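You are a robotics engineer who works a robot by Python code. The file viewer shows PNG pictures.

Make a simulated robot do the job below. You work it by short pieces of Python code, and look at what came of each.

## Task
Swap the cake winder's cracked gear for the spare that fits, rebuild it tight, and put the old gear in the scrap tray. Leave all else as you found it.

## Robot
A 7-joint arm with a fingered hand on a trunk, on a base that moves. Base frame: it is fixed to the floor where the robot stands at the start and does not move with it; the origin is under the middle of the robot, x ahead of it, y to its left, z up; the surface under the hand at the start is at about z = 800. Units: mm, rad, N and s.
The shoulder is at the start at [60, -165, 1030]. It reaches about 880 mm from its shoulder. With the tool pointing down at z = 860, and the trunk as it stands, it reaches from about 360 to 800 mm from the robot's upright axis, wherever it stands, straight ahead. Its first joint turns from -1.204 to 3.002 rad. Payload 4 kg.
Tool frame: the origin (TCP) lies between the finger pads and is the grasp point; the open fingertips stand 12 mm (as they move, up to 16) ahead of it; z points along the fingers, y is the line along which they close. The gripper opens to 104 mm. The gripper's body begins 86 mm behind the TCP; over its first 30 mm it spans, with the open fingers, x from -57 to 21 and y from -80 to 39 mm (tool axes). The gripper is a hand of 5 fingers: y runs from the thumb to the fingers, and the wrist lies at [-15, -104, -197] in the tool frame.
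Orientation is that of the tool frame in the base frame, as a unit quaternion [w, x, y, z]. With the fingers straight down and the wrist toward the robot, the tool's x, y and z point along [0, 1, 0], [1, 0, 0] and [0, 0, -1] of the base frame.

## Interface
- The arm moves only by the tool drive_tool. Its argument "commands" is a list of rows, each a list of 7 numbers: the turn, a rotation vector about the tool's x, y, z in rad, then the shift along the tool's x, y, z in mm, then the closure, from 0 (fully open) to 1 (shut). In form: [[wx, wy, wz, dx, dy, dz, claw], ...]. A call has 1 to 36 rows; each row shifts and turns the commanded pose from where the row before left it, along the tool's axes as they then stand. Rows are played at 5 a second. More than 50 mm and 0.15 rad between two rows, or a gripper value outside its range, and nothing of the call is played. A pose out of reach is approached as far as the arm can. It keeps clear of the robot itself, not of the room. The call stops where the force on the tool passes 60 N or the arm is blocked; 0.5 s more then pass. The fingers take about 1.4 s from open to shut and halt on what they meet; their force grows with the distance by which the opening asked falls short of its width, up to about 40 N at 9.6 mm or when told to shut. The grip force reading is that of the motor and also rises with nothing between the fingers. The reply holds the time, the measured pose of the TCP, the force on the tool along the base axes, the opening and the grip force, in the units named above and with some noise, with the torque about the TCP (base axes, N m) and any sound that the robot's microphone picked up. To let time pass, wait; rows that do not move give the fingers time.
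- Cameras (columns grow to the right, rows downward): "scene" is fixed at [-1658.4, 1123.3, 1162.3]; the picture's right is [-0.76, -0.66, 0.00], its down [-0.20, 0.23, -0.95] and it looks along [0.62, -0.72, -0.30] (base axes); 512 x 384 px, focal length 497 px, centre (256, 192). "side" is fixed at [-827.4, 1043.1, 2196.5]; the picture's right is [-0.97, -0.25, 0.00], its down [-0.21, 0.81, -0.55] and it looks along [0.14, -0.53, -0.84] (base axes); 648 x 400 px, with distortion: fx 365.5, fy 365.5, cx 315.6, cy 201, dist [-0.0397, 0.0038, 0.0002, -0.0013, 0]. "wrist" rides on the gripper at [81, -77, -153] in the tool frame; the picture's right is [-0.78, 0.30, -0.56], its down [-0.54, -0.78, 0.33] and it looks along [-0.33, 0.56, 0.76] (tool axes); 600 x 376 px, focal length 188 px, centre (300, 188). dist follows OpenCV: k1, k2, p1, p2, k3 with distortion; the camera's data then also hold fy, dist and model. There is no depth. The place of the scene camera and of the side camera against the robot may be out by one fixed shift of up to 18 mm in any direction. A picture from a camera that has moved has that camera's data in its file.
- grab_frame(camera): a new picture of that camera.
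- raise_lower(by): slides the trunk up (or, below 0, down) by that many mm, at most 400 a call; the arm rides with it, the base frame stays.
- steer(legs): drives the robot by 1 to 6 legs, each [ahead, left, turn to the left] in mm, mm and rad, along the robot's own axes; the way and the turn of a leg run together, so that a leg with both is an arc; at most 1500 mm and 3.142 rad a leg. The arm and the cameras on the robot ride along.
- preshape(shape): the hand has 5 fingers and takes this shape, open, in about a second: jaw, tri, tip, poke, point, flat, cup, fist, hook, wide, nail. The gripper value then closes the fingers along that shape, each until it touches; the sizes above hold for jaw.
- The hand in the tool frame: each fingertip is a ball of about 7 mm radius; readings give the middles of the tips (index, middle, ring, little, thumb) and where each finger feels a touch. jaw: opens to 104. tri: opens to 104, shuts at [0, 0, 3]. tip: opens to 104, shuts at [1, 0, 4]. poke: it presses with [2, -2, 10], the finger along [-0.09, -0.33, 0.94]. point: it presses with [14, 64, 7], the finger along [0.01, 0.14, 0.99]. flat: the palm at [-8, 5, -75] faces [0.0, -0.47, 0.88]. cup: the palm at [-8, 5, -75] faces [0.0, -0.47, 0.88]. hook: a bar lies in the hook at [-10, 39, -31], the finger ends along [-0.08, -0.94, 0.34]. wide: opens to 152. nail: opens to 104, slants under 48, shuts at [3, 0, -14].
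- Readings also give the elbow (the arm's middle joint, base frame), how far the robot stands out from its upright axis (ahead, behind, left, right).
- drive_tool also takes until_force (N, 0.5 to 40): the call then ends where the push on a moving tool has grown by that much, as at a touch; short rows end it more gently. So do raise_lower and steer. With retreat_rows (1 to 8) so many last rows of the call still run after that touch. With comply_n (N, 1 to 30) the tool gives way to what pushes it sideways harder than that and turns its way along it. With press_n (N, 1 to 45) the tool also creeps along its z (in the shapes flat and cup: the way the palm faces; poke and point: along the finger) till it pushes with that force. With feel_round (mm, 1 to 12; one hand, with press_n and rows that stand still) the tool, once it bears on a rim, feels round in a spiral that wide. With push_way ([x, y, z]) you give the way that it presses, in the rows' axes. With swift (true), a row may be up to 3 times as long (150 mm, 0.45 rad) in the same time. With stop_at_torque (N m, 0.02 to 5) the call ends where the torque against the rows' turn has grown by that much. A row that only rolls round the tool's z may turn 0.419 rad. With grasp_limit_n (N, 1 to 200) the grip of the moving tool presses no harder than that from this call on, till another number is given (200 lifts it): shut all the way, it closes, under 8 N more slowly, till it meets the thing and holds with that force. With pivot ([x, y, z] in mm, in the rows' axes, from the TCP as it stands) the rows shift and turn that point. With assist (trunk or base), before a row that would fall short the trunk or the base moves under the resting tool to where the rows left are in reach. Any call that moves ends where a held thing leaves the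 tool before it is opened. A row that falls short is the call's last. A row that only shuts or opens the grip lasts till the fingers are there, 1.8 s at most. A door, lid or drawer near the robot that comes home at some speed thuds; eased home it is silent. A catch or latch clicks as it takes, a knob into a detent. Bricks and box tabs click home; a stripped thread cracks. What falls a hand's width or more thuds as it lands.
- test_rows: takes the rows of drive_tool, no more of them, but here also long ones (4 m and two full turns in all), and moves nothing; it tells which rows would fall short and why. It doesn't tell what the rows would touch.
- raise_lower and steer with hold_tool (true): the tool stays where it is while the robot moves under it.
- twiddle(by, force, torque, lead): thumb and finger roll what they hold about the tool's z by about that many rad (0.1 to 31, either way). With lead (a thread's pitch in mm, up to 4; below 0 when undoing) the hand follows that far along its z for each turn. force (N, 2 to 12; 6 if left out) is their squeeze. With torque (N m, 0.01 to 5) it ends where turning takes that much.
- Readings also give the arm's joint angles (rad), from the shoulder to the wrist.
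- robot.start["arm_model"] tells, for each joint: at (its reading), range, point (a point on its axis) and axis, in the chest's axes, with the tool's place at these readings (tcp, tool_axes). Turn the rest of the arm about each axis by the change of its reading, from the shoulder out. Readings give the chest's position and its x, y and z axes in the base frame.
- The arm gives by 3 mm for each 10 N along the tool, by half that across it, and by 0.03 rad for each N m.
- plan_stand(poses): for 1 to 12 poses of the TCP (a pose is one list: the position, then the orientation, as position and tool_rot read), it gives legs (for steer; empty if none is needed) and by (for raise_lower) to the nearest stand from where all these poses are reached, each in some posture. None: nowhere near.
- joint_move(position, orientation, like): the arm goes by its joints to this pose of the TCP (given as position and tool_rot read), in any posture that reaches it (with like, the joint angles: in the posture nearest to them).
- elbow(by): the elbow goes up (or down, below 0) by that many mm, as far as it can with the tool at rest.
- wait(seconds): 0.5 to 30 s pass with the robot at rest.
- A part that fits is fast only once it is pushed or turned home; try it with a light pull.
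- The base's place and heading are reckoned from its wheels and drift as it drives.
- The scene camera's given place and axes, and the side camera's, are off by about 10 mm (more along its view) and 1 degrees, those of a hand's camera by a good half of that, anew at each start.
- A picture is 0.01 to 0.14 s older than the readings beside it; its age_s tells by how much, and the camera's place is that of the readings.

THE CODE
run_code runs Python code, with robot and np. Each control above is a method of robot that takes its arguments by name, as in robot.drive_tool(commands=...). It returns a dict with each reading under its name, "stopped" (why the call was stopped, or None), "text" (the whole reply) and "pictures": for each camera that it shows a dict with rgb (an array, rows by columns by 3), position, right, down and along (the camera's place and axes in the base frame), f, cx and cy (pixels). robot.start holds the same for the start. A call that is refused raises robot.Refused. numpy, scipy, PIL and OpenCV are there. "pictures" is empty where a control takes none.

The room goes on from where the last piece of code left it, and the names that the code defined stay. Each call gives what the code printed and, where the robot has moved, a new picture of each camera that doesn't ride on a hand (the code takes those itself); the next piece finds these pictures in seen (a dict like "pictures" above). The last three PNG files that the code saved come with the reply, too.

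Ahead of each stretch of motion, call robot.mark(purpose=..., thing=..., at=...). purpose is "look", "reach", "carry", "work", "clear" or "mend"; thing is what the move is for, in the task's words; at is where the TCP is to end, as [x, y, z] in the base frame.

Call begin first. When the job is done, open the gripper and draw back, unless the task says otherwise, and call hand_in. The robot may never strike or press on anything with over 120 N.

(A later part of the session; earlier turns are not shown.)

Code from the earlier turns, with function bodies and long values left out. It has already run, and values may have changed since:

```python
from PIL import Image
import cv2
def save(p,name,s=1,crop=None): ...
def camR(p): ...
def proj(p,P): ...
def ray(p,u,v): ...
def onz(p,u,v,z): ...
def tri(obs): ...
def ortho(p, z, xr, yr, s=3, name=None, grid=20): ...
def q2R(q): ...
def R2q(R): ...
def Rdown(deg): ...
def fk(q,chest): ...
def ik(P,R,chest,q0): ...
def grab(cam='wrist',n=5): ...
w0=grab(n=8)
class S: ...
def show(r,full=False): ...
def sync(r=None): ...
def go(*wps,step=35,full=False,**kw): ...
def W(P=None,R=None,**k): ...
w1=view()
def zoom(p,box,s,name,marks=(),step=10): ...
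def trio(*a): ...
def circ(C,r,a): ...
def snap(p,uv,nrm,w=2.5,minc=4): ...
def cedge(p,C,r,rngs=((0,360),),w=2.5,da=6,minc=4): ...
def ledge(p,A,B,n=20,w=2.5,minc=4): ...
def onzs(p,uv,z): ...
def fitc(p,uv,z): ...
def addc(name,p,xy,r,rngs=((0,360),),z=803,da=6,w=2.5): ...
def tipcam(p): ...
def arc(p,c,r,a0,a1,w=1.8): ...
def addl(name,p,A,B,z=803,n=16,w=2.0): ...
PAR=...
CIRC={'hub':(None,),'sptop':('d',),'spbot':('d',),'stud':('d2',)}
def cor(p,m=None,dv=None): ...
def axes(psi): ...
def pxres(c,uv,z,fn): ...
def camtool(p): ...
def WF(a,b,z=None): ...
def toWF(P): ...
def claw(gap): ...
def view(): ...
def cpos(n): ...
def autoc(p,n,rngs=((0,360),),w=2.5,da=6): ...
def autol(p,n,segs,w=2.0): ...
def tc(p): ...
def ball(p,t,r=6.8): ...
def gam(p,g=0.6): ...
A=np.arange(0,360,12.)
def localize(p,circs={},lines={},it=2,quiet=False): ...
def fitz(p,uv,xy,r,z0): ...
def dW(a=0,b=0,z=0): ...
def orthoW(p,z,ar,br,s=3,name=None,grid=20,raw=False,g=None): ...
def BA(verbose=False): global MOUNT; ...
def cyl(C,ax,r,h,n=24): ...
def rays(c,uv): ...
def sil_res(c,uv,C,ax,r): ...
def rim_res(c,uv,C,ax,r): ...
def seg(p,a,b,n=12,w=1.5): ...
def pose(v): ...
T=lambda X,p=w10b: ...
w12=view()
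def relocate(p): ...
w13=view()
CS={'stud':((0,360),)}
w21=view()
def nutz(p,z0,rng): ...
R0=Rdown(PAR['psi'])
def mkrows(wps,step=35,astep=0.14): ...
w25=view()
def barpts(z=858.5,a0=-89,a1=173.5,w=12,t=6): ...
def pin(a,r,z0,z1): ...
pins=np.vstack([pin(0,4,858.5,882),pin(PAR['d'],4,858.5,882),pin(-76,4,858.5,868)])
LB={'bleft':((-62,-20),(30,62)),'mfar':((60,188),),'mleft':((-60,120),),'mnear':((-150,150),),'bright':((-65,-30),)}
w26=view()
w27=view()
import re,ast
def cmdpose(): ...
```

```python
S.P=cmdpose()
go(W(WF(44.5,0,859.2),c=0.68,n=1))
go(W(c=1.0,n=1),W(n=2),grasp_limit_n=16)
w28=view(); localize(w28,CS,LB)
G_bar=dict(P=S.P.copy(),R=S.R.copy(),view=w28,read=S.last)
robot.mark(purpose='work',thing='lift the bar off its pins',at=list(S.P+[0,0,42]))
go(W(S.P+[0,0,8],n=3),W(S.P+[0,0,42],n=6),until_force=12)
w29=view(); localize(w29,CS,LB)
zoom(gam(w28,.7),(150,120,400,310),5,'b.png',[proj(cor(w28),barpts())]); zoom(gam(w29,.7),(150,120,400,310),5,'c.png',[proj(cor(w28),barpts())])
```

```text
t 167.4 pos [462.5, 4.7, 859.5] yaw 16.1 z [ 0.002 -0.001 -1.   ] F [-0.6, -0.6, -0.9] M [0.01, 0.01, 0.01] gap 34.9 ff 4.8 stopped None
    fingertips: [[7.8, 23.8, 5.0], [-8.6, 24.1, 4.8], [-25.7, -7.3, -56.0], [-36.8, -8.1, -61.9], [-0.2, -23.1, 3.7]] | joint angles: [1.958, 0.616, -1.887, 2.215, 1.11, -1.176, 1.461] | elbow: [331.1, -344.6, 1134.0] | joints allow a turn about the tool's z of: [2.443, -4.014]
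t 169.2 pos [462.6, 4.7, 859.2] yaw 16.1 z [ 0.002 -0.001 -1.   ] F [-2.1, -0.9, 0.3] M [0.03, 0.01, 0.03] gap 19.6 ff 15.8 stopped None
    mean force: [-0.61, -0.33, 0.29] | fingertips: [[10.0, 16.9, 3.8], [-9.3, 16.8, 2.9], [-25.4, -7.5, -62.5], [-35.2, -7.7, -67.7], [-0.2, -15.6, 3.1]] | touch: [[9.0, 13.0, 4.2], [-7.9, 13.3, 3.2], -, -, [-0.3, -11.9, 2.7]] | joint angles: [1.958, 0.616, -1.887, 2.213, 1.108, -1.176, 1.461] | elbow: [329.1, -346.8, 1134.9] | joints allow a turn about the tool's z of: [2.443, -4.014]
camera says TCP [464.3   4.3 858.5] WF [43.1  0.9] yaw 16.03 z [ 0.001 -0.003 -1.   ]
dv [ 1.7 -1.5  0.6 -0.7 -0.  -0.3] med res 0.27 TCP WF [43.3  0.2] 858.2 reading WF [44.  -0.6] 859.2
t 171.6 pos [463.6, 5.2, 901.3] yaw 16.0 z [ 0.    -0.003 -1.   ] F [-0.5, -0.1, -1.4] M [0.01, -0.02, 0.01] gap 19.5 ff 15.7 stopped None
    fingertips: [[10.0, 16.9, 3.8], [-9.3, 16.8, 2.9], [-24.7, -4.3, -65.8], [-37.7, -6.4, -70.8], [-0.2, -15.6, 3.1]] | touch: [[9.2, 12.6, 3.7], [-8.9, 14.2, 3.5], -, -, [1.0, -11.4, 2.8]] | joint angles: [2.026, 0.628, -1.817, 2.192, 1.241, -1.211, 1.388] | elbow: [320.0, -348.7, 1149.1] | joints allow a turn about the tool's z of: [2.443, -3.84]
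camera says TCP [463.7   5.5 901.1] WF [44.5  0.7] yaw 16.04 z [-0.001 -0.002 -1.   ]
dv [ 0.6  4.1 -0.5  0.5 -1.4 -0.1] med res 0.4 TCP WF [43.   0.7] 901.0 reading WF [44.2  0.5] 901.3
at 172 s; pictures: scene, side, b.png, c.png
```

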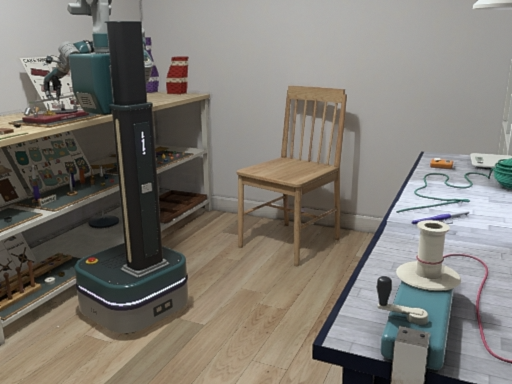

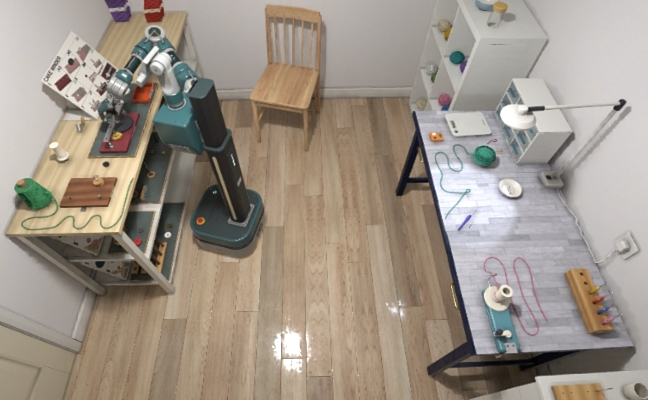

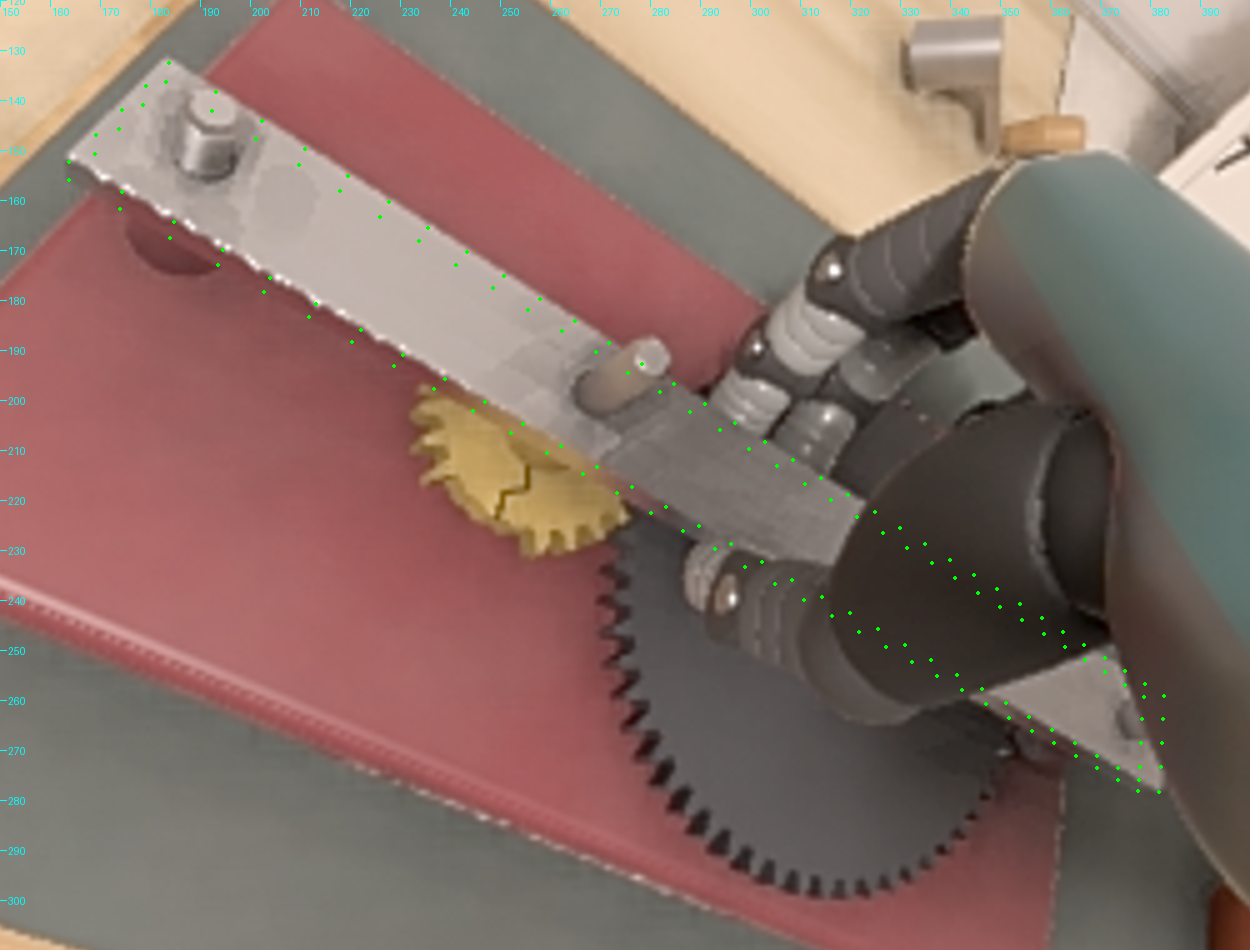

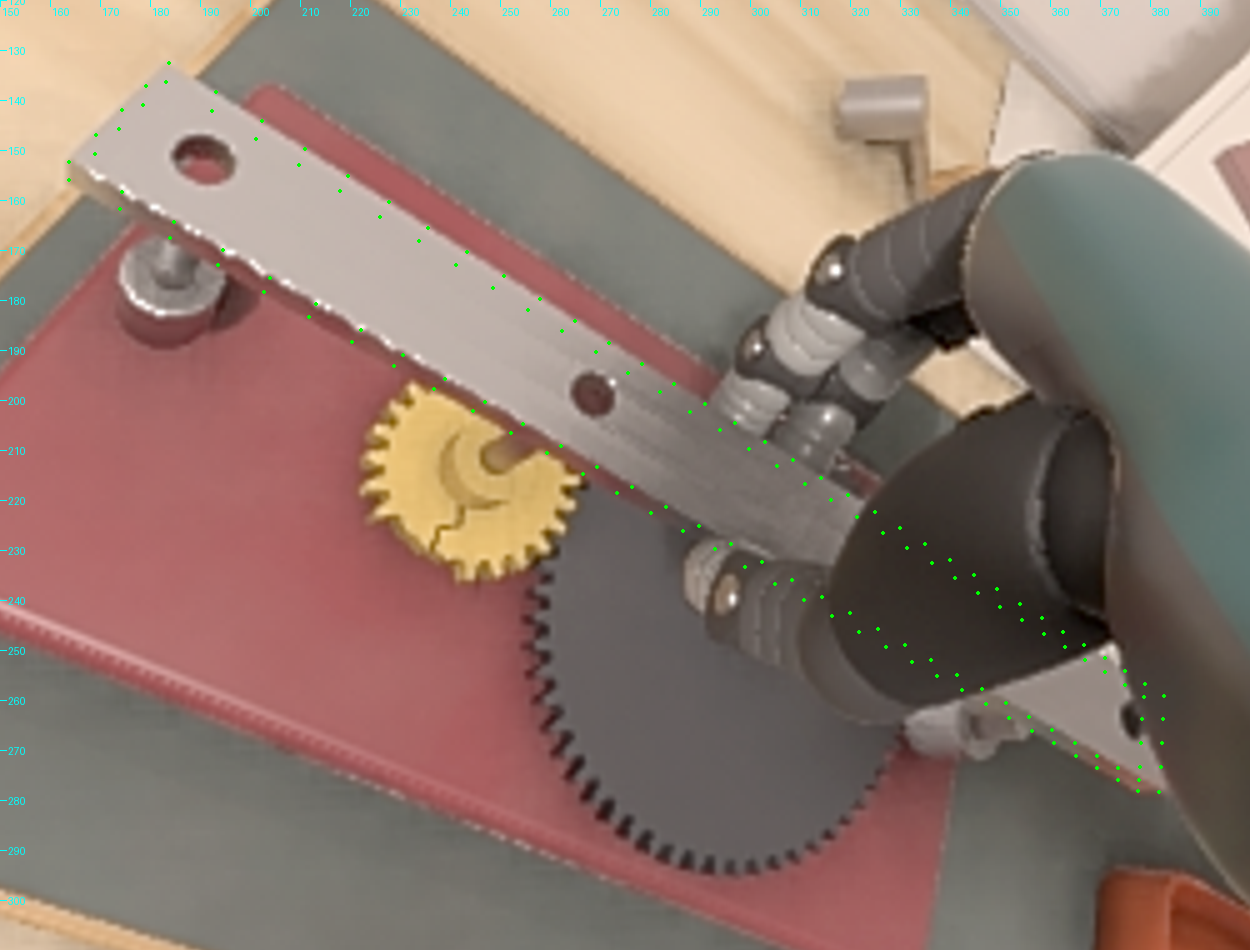

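```python
ims=[np.array(orthoW(p,836,(-360,-150),(-125,25),3.6,grid=20)) for p in (w0,w1,w12,w13)]
Image.fromarray(np.vstack([np.hstack(ims[:2]),np.hstack(ims[2:])])).save('a.png')
```

```text
at 172 s; pictures: a.png
```

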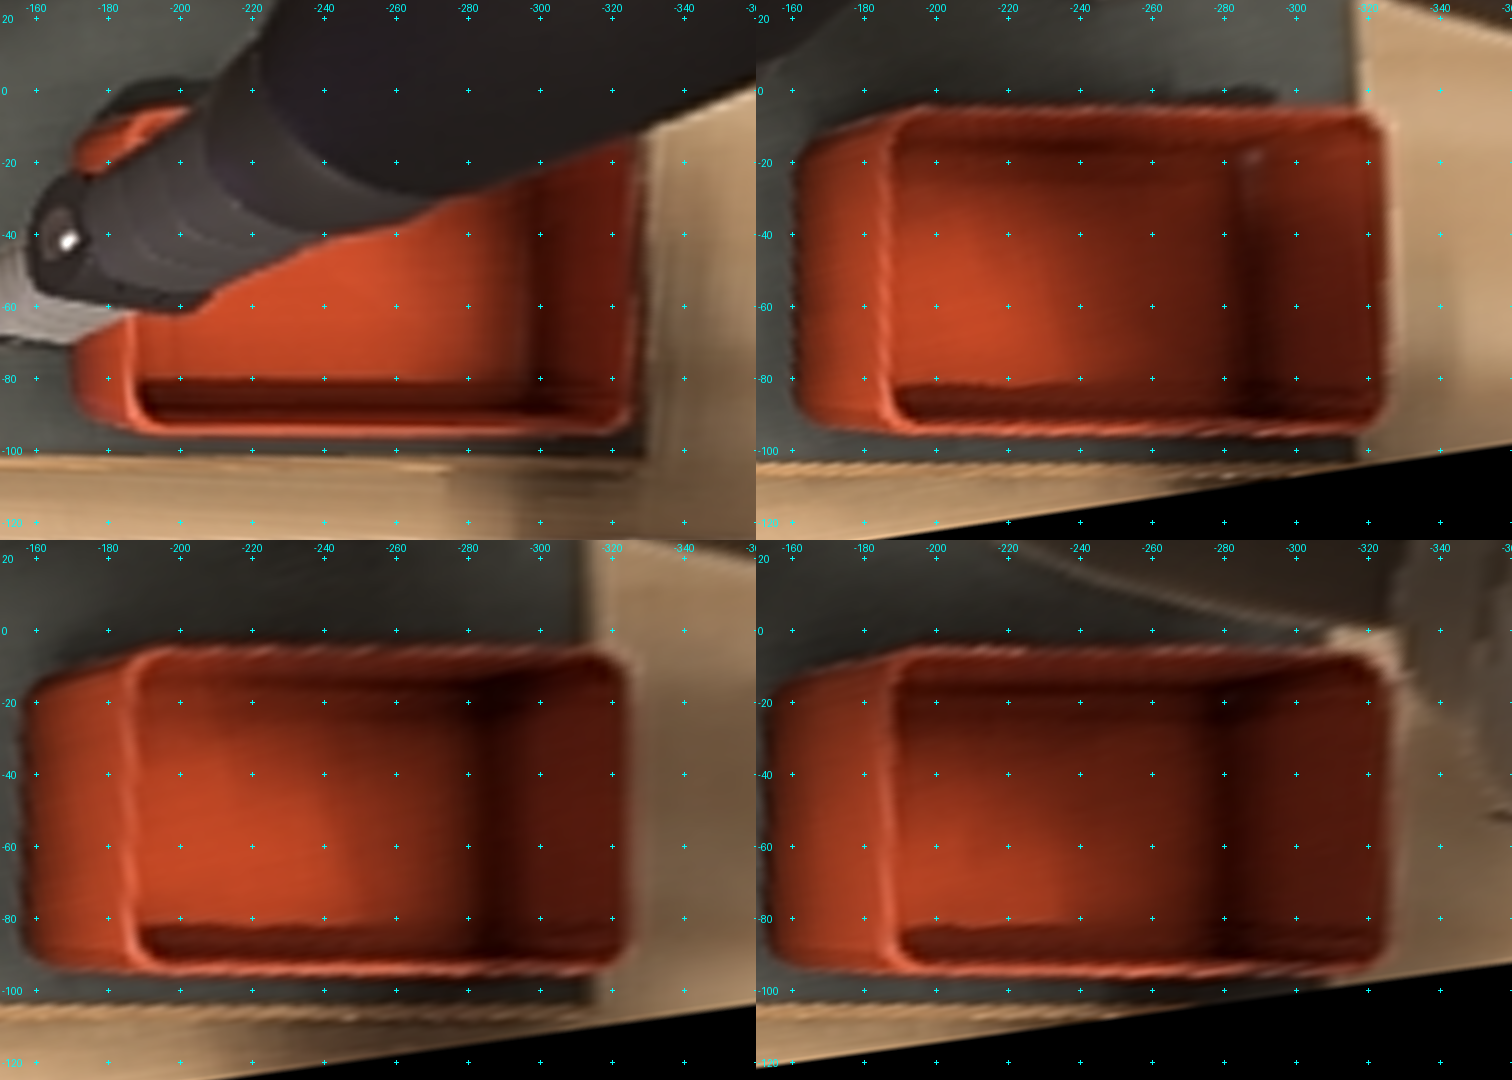

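```python
robot.mark(purpose='carry',thing="the bar, to rest across the tray's rim",at=list(WF(-253,-50,842)))
S.P=cmdpose()
go(W(WF(-60,-35,904)),W(WF(-190,-50,890)),W(WF(-245,-50,868)),W(WF(-253,-50,851),n=2),step=30)
w30=view()
r=go(W(S.P+[0,0,-14],n=8),until_force=2.5)
w31=view(); save(w30,'a.png',2.6)
```

```text
t 174.7 pos [498.2, -293.4, 851.7] yaw 16.1 z [ 0.002 -0.001 -1.   ] F [0.2, 0.3, -1.2] M [-0.01, -0.03, -0.04] gap 19.3 ff 16.2 stopped None
    fingertips: [[8.1, 17.0, 3.5], [-9.3, 16.8, 2.9], [-24.7, -4.3, -65.8], [-37.7, -6.4, -70.8], [-0.3, -17.3, 2.8]] | touch: [[8.3, 12.4, 3.9], [-9.4, 12.2, 3.2], -, -, [0.3, -12.0, 3.5]] | joint angles: [1.979, 1.424, -1.939, 2.04, 1.398, -0.97, 0.396] | elbow: [123.9, -498.2, 1046.1] | joints allow a turn about the tool's z of: [2.618, -3.142]
camera says TCP [ 498.8 -294.   851.2] WF [-253.   -48.3] yaw 16.07 z [-0.    -0.003 -1.   ]
t 176.4 pos [497.6, -295.4, 845.9] yaw 16.1 z [ 0.002 -0.001 -1.   ] F [-1.0, 0.4, -0.4] M [0.0, -0.01, 0.0] gap 19.4 ff 16.3 stopped stopped in row 6: the force on the tool changed by as much as was asked; the commanded pose now lies on the row's line, as far along as the tool got
    fingertips: [[8.1, 17.0, 3.5], [-9.3, 16.8, 2.9], [-24.7, -4.3, -65.8], [-37.7, -6.4, -70.8], [-0.3, -17.3, 2.8]] | touch: [[8.1, 11.3, 4.2], [-8.9, 11.8, 2.8], -, -, [0.6, -11.9, 2.8]] | joint angles: [1.963, 1.428, -1.941, 2.042, 1.386, -0.956, 0.398] | elbow: [124.9, -497.5, 1044.5] | joints allow a turn about the tool's z of: [2.618, -3.316] | stopped in row 6: the force on the tool changed by as much as was asked; the commanded pose now lies on the row's line, as far along as the tool got
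camera says TCP [ 498.2 -293.9  846.7] WF [-252.8  -48.9] yaw 16.09 z [ 0.    -0.002 -1.   ]
at 176 s; pictures: scene, side, a.png
```

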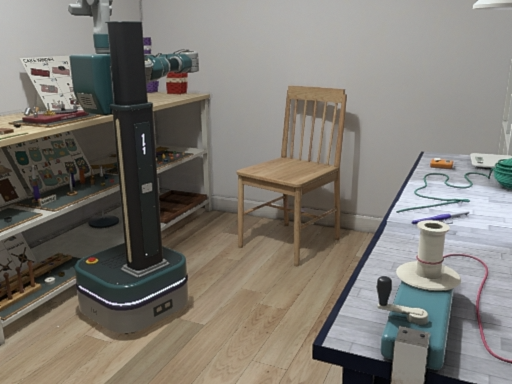

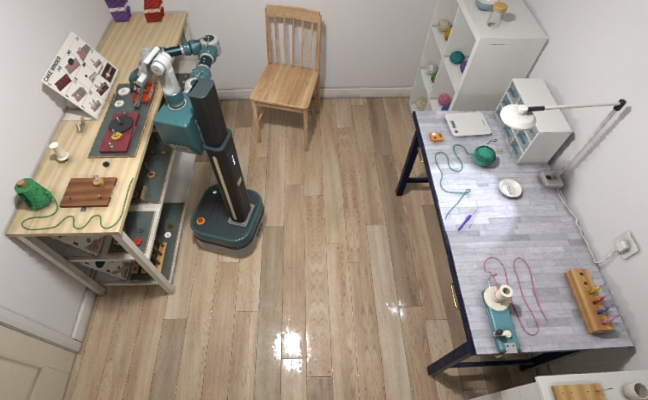

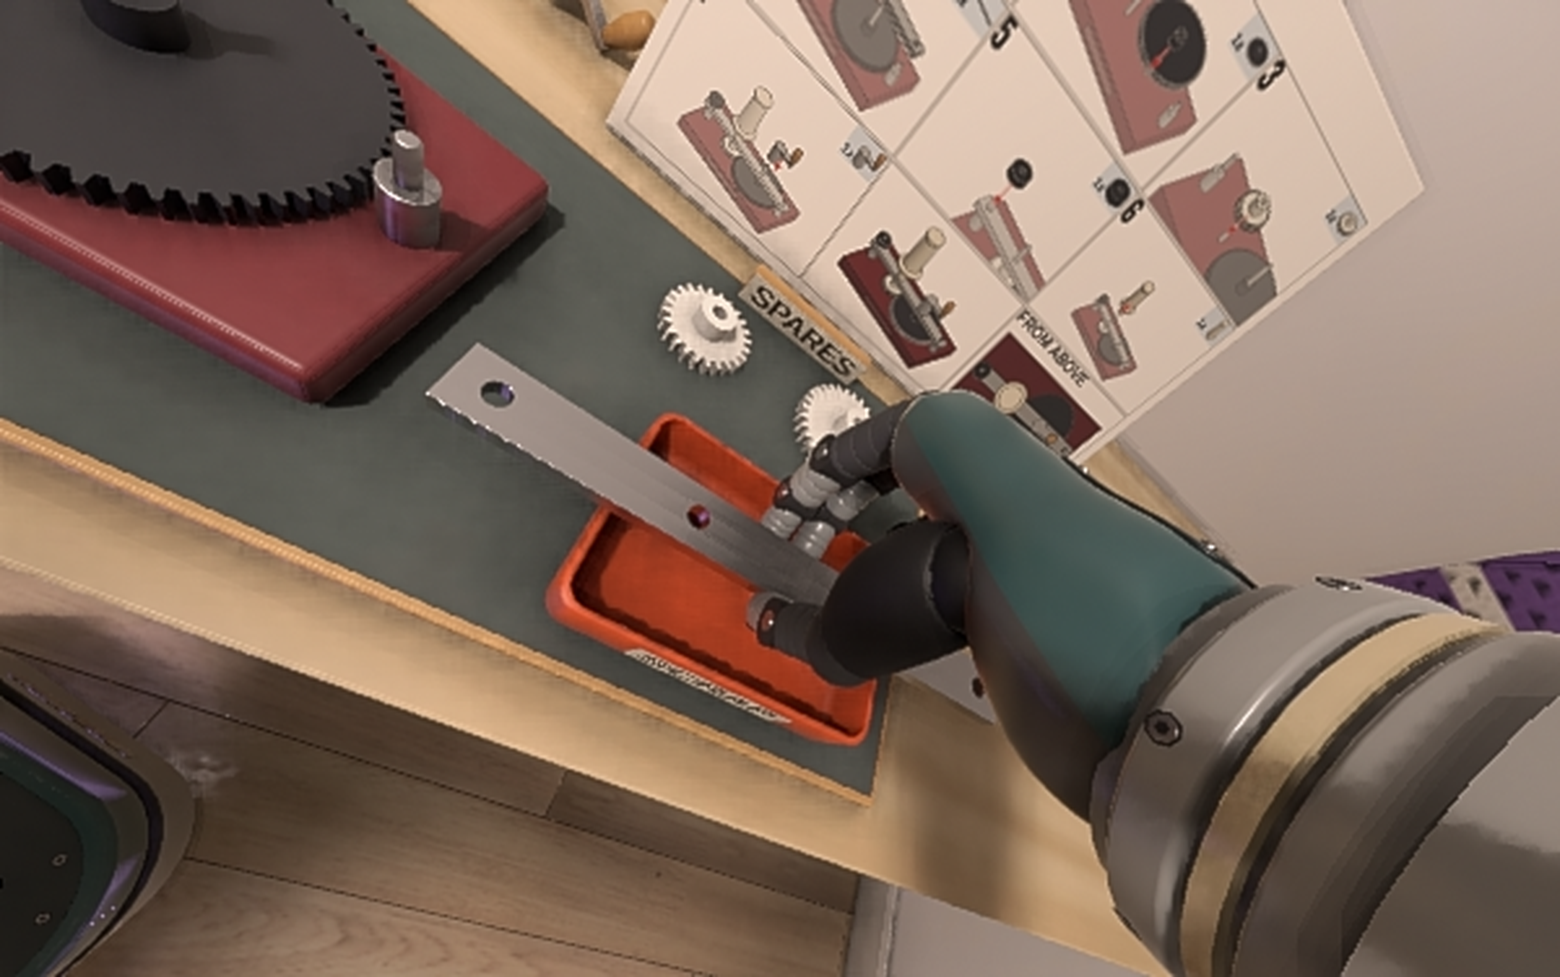

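```python
def tocam(p,X): return proj(tc(p),X)
BARH=(barpts()-w28['lP'])@w28['lR']
zoom(gam(w31,.7),(150,120,400,310),6,'a.png',[tocam(w31,BARH)])
LT={'mfar':((-20,-90),),'mnear':((-340,-60),)}
localize(w30,{},LT); localize(w31,{},LT)
def plane(p,O,U,V,w,h,s):
    uu,vv=np.meshgrid((np.arange(int(w*s))+.5)/s,(np.arange(int(h*s))+.5)/s); uv=proj(cor(p),O+uu[...,None]*U+vv[...,None]*V).astype(np.float32)-.5
    return Image.fromarray(cv2.remap(p['rgb'],uv[...,0],uv[...,1],cv2.INTER_CUBIC))
plane(w31,WF(-185,-96,842),dW(-1,0,0),np.array([0,0,-1.]),140,40,6).save('b.png')
ims=[np.array(orthoW(p,816,(-330,-140),(20,130),4.2,grid=10)) for p in (w0,w30,w1,w12)]
Image.fromarray(np.vstack([np.hstack(ims[:2]),np.hstack(ims[2:])])).save('c.png')
```

```text
dv [ 0.3  0.1  0.1 -1.6 -0.5  0.1] med res 0.23 TCP WF [-253.  -50.] 851.3 reading WF [-252.3  -48.8] 851.7
dv [-0.7  0.7 -0.6 -1.7 -0.5 -0.6] med res 0.19 TCP WF [-252.8  -50.7] 846.0 reading WF [-254.1  -49.9] 845.9
at 176 s; pictures: a.png, b.png, c.png
```

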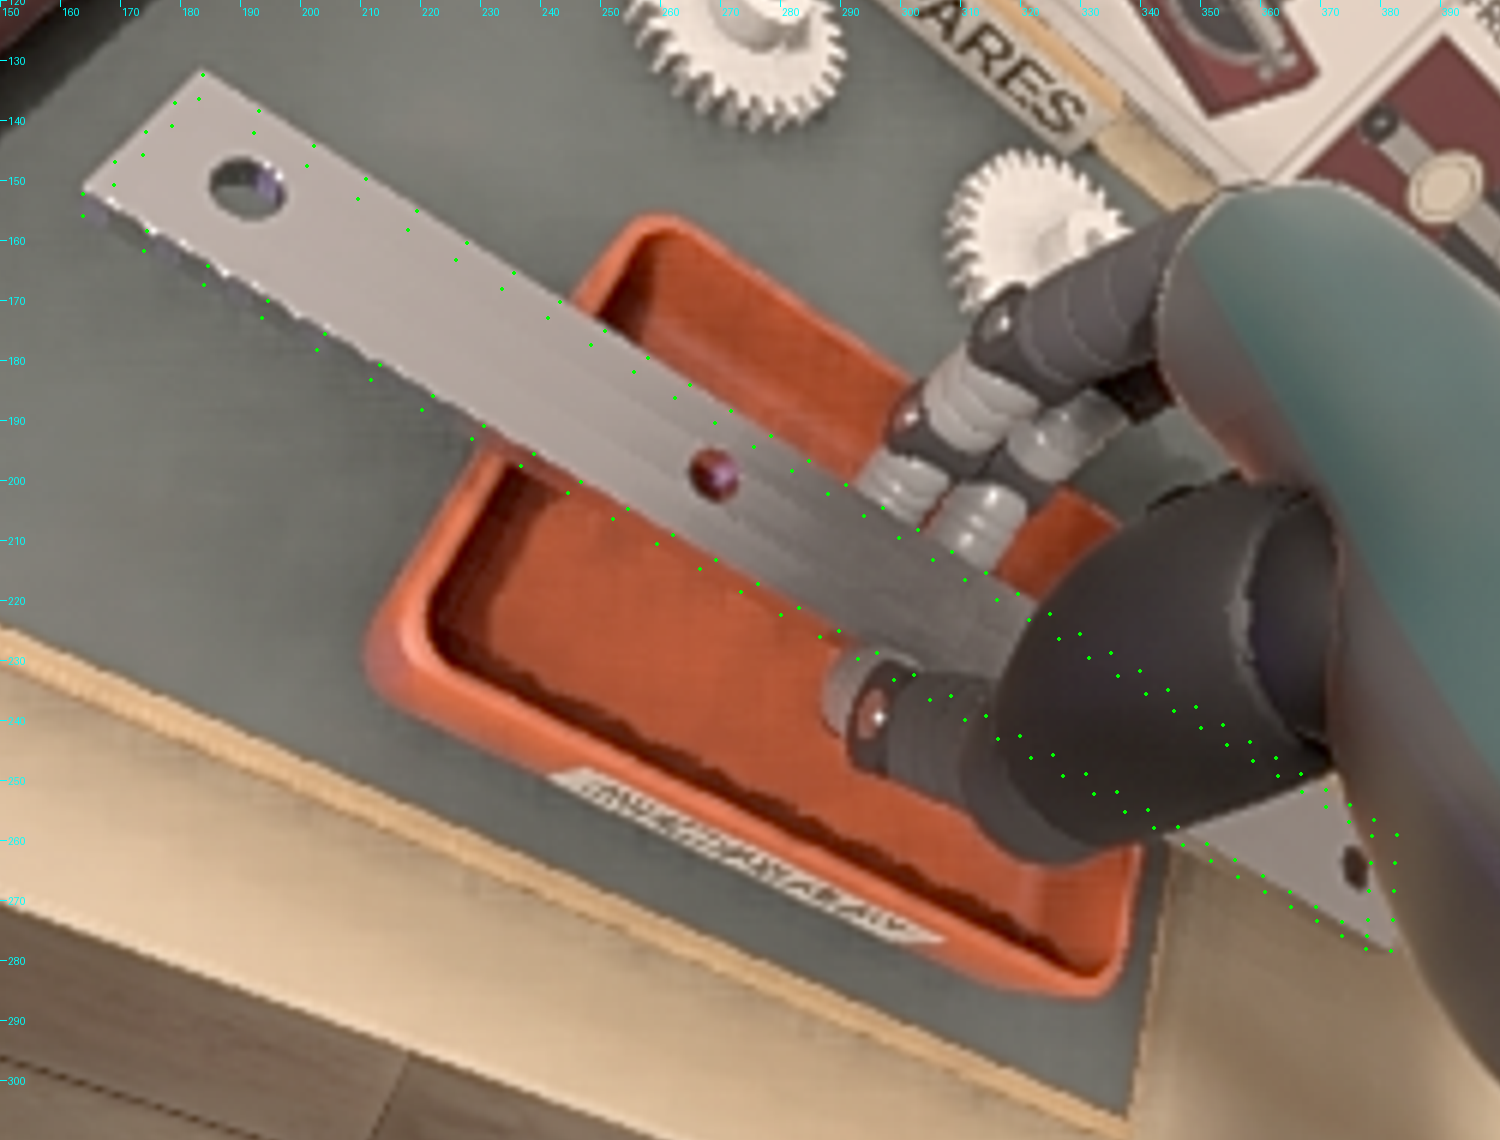

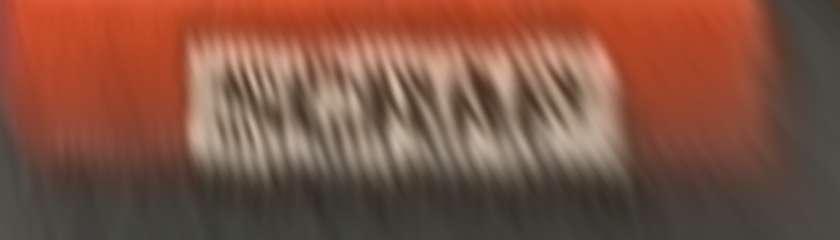

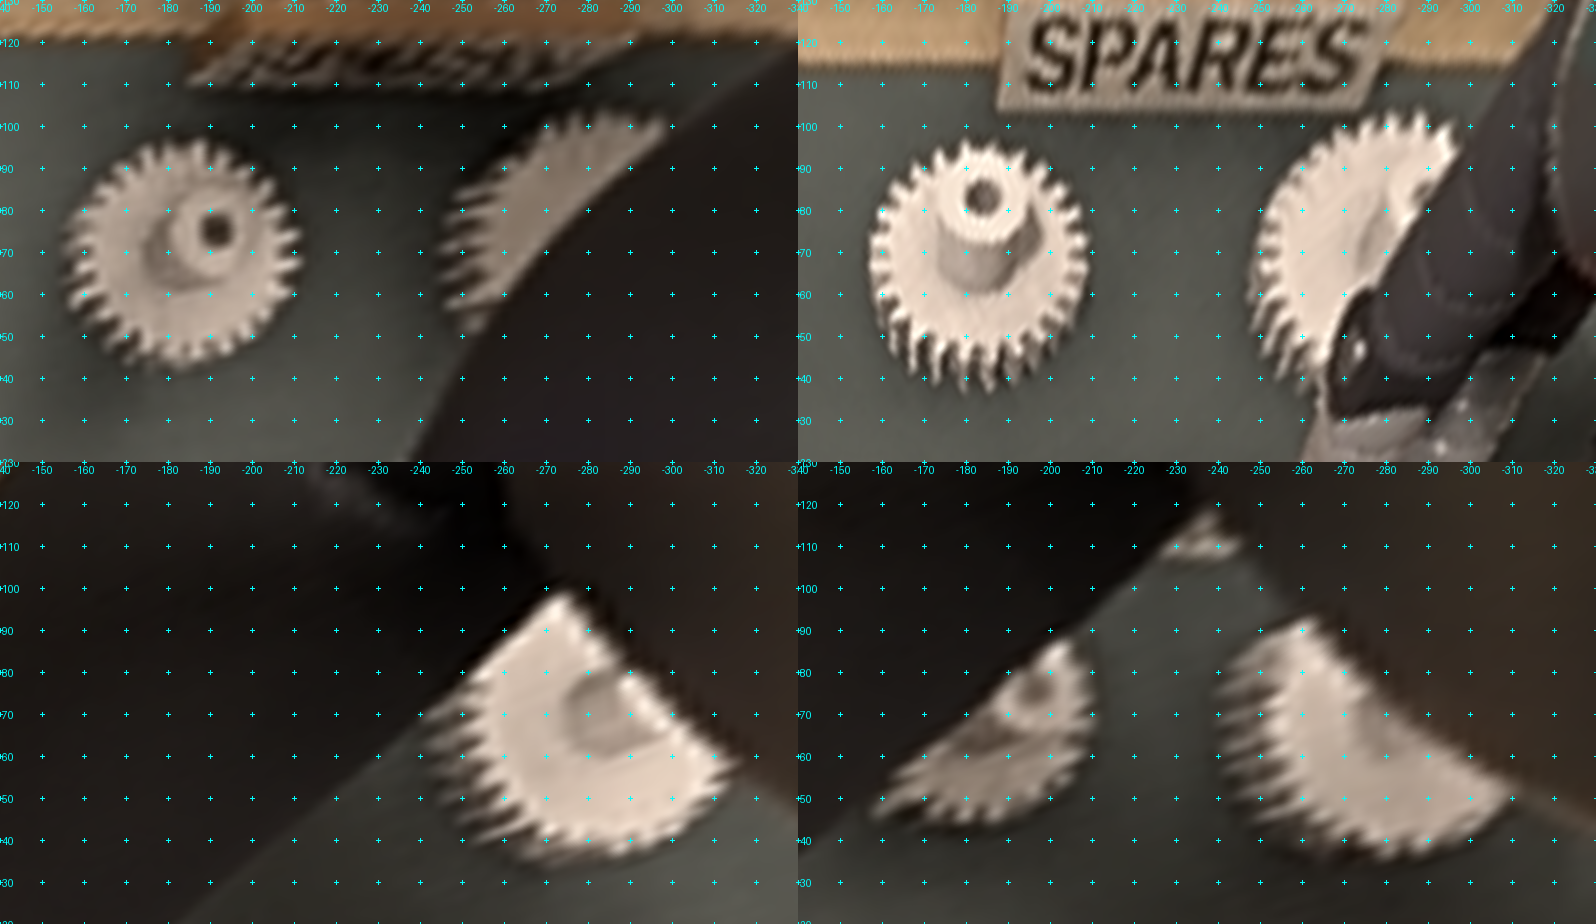

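```python
PK_bar=dict(P=cmdpose(),R=S.R.copy(),view=w31,read=S.last)
robot.mark(purpose='clear',thing='let go of the bar',at=list(S.P+[0,0,40]))
go(W(c=0.78,n=1),W(c=0.62,n=1))
w32=view(); localize(w32,{},LT)
zoom(gam(w32,.7),(150,120,400,310),5,'a.png',[tocam(w32,BARH)])
ims=[np.array(orthoW(w29,z,(45,125),(-40,40),8,grid=10)) for z in (836,850)]
Image.fromarray(np.hstack(ims)).save('c.png')
```

```text
t 178.1 pos [497.6, -295.4, 846.0] yaw 16.1 z [ 0.002 -0.001 -1.   ] F [-0.2, -0.1, 0.0] M [-0.01, 0.0, 0.01] gap 38.9 ff 0.0 stopped None
    mean force: [0.03, 0.04, 0.04] | fingertips: [[9.8, 27.1, 4.3], [-9.4, 25.5, 3.8], [-24.7, -6.9, -55.8], [-36.3, -9.2, -62.7], [-0.4, -27.6, 2.8]] | joint angles: [1.963, 1.428, -1.941, 2.042, 1.388, -0.956, 0.398] | elbow: [124.9, -497.5, 1044.5] | joints allow a turn about the tool's z of: [2.618, -3.316]
camera says TCP [ 498.3 -293.9  846.8] WF [-252.8  -48.8] yaw 16.09 z [ 0.    -0.003 -1.   ]
dv [-0.7  0.7 -0.3 -1.7 -0.5 -0.7] med res 0.17 TCP WF [-252.8  -50.6] 846.1 reading WF [-254.1  -49.9] 846.0
at 178 s; pictures: scene, side, a.png, c.png
```

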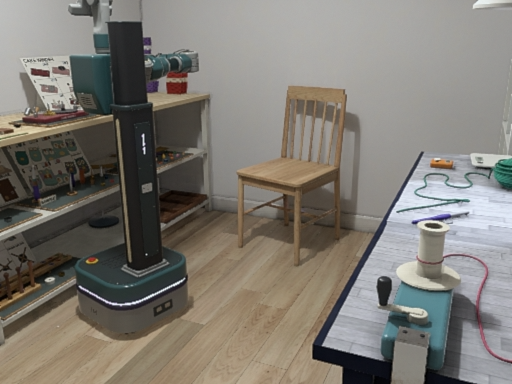

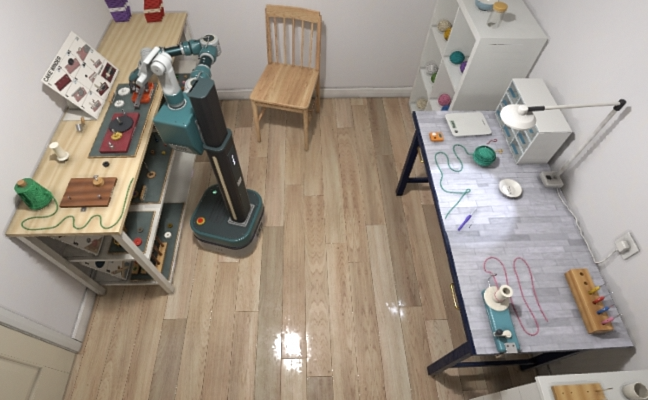

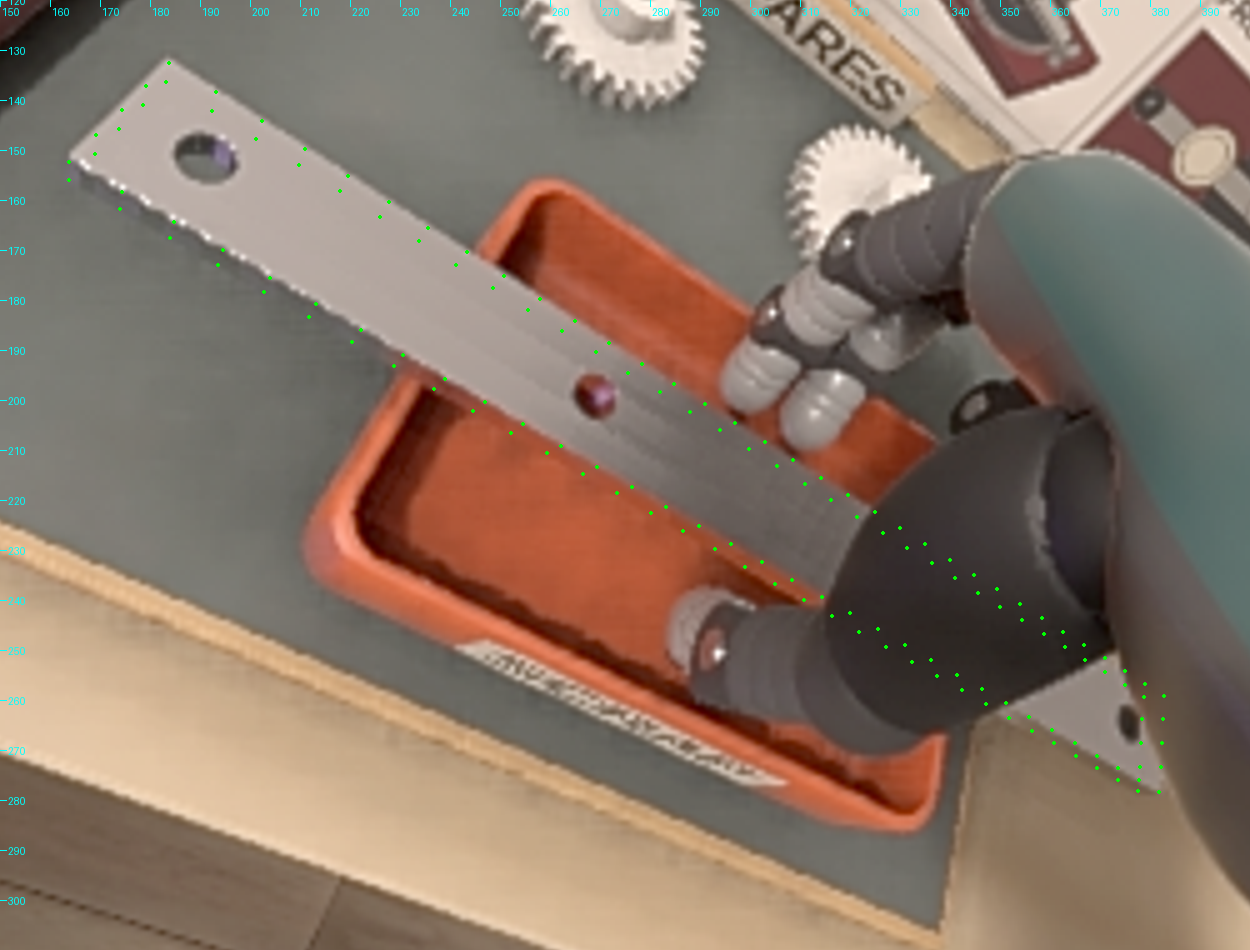

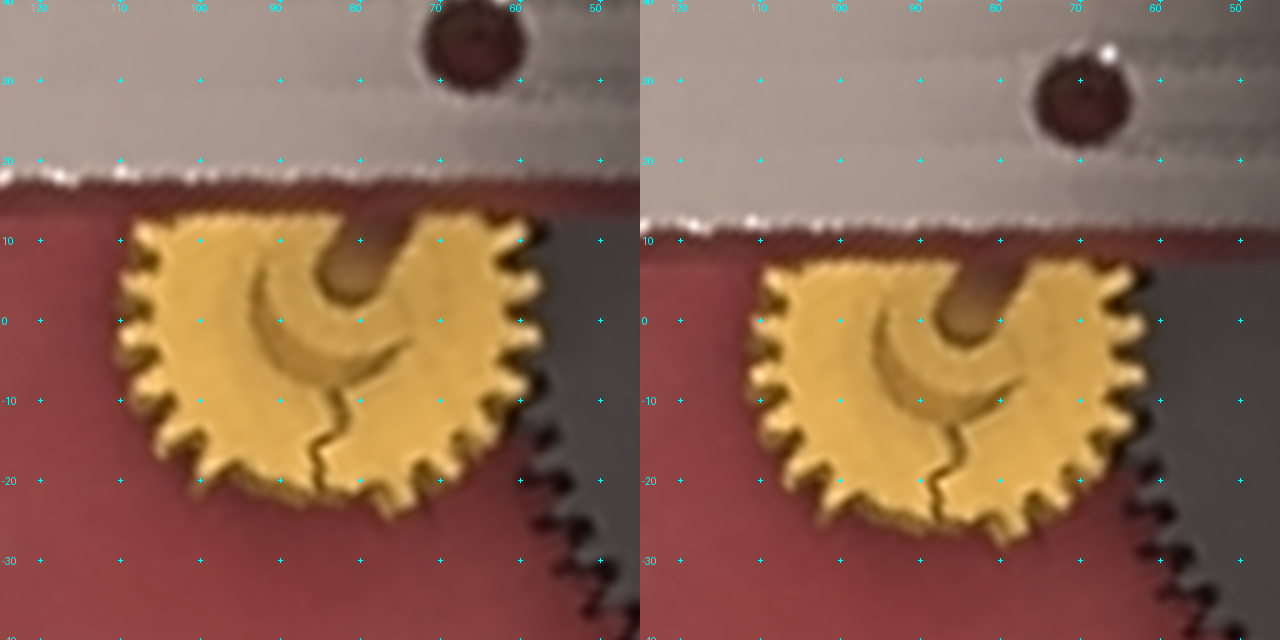

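```python
S.P=cmdpose()
robot.mark(purpose='reach',thing='the cracked gear',at=list(WF(PAR['d'],0,851)))
go(W(S.P+[0,0,28],n=2),W(WF(-190,-42,900)),W(WF(-60,-20,915)),W(WF(60,-2,912)),W(WF(PAR['d'],0,900),R0,n=1),W(WF(PAR['d'],0,872),n=2),step=38)
LG={'bleft':((-62,-20),(30,62)),'mfar':((90,188),),'mleft':((-100,120),),'mnear':((-150,185),),'bright':((-65,-30),)}
w33=view(); localize(w33,CS,LG); c=cmdpose(); print('cmd',toWF(c).round(1),c[2].round(1))
def gearpts(a,b,z0,n=24,ph=7.5,ro=26):
    C=WF(a,b,z0+9); return np.vstack([circ(C,ro,PAR['psi']+90+ph+np.arange(n)*360/n),circ(C+[0,0,14],10,A[::2]),circ(C,10,A[::2])])
zoom(gam(w33,.8),(230,170,370,290),9,'a.png',[proj(cor(w33),gearpts(PAR['d'],0,829.5)),proj(cor(w33),circ(WF(PAR['d'],0,882),3,A[::2]))])
```

```text
t 181.5 pos [453.4, 44.2, 872.8] yaw 16.1 z [ 0.002 -0.001 -1.   ] F [0.2, 0.3, 0.1] M [0.02, 0.02, 0.04] gap 38.9 ff 0.1 stopped None
    fingertips: [[7.6, 25.8, 4.4], [-9.4, 25.5, 3.8], [-24.7, -6.9, -55.8], [-36.9, -8.2, -61.7], [-0.4, -27.6, 2.8]] | joint angles: [1.955, 0.496, -1.812, 2.18, 1.154, -1.248, 1.52] | elbow: [347.8, -310.8, 1138.9] | joints allow a turn about the tool's z of: [2.443, -4.014]
camera says TCP [454.2  44.3 871.4] WF [84.4  2.3] yaw 16.1 z [ 0.001 -0.003 -1.   ]
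dv [ 1.3 -1.3 -0.7 -1.1  0.1 -0.3] med res 0.23 TCP WF [84.8  1.2] 871.1 reading WF [84.5  1.5] 872.8
cmd [84.5  0.7] 872.1
at 182 s; pictures: scene, side, a.png
```

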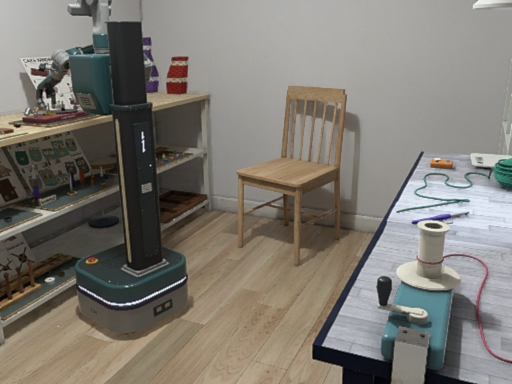

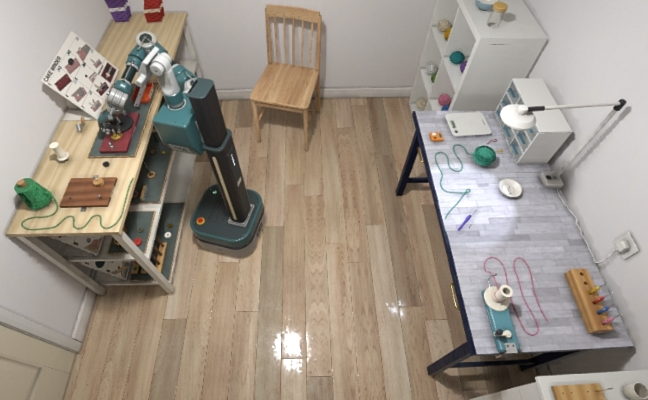

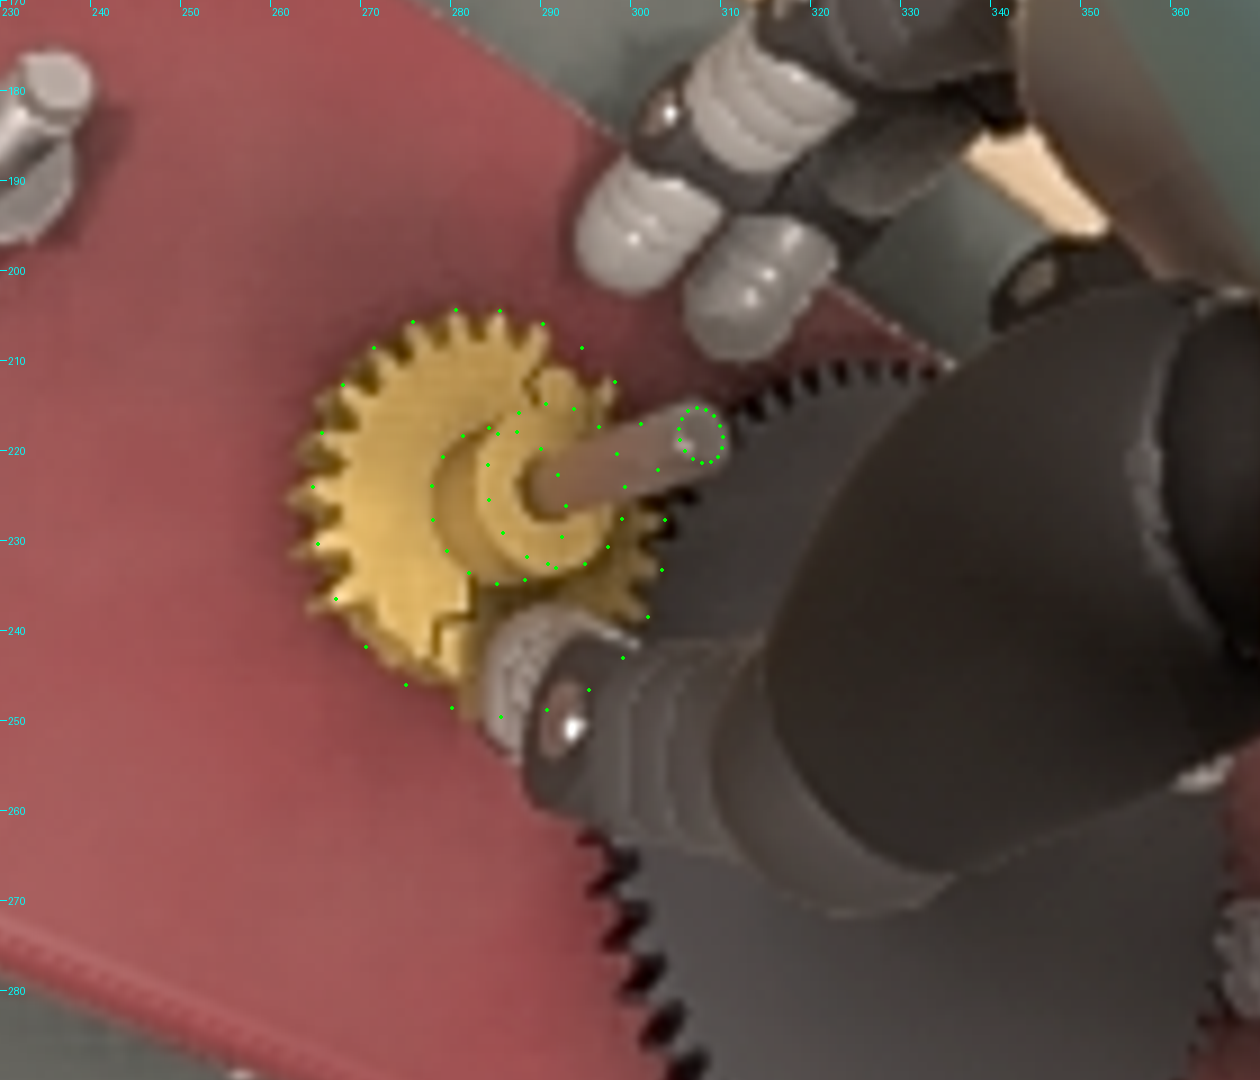

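```python
S.P=cmdpose()
go(W(WF(PAR['d'],-0.6,850.6),c=0.68,n=3))
go(W(c=1.0,n=1),W(n=1),grasp_limit_n=11)
w34=view(); localize(w34,CS,LG)
G_gear=dict(P=S.P.copy(),R=S.R.copy(),view=w34,read=S.last)
robot.mark(purpose='work',thing='draw the cracked gear off its axle',at=list(S.P+[0,0,64]))
go(W(S.P+[0,0,10],n=3),W(S.P+[0,0,64],n=8),until_force=12)
w35=view(); localize(w35,CS,LG)
GH=(gearpts(PAR['d'],0,829)-w34['lP'])@w34['lR']
zoom(gam(w34,.8),(230,170,370,290),6,'a.png',[tocam(w34,GH)]); zoom(gam(w35,.8),(230,170,370,290),6,'b.png',[tocam(w35,GH)])
Image.fromarray(np.hstack([np.array(Image.open('a.png')),np.array(Image.open('b.png'))])).save('a.png'); import os; os.remove('b.png')
```

```text
t 182.7 pos [452.0, 44.0, 850.7] yaw 16.1 z [ 0.002 -0.001 -1.   ] F [1.2, 1.2, 2.0] M [0.01, -0.05, -0.05] gap 33.5 ff 0.1 stopped None
    fingertips: [[8.3, 24.4, 4.2], [-8.6, 23.1, 3.1], [-24.2, -7.5, -55.1], [-35.9, -8.2, -62.3], [0.8, -25.0, 3.3]] | touch: [-, [-7.8, 20.8, 11.3], -, -, -] | joint angles: [1.925, 0.489, -1.854, 2.189, 1.091, -1.229, 1.557] | elbow: [353.1, -306.2, 1129.2] | joints allow a turn about the tool's z of: [2.443, -4.014]
t 184.0 pos [450.8, 42.9, 849.7] yaw 16.1 z [ 0.003 -0.002 -1.   ] F [0.0, 0.7, 2.6] M [0.02, 0.0, -0.02] gap 24.2 ff 9.2 stopped None
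    mean force: [0.62, 0.44, 2.28] | fingertips: [[9.5, 22.2, 4.3], [-8.5, 12.8, 3.1], [-25.3, -7.3, -56.6], [-35.0, -7.8, -63.3], [0.5, -21.1, 3.1]] | touch: [[4.5, 22.3, 12.5], [-4.3, 7.5, 4.1], -, -, [1.4, -23.3, 12.2]] | joint angles: [1.925, 0.489, -1.854, 2.192, 1.089, -1.23, 1.56] | elbow: [353.1, -306.2, 1129.2] | joints allow a turn about the tool's z of: [2.443, -4.014]
camera says TCP [452.7  43.7 849.4] WF [84.2  0.6] yaw 16.06 z [ 0.003 -0.002 -1.   ]
dv [ 0.5 -1.   0.3 -0.9 -0.4  0.5] med res 0.22 TCP WF [84.  -0.3] 849.9 reading WF [84.  -1.4] 849.7
t 187.3 pos [452.8, 43.2, 914.2] yaw 16.1 z [ 0.002 -0.001 -1.   ] F [-0.2, -0.5, -0.2] M [0.02, 0.04, 0.0] gap 16.4 ff 5.1 stopped None
    fingertips: [[8.7, 16.2, 2.7], [-10.0, 11.4, 3.3], [-25.3, -5.0, -64.8], [-37.3, -5.1, -70.0], [0.9, -14.4, 1.8]] | touch: [[5.7, 10.3, 3.9], [-6.1, 5.1, 3.9], -, -, [-0.3, -8.9, 3.4]] | joint angles: [2.033, 0.511, -1.758, 2.159, 1.281, -1.269, 1.456] | elbow: [334.0, -313.4, 1159.1] | joints allow a turn about the tool's z of: [2.443, -4.014]
camera says TCP [451.9  43.2 914.3] WF [84.  -0.2] yaw 16.05 z [ 0.002 -0.003 -1.   ]
dv [ 0.5 -0.6  0.4 -0.4 -0.3 -0.3] med res 0.24 TCP WF [83.9 -0.7] 914.0 reading WF [83.7  0.6] 914.2
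at 187 s; pictures: scene, side, a.png
```

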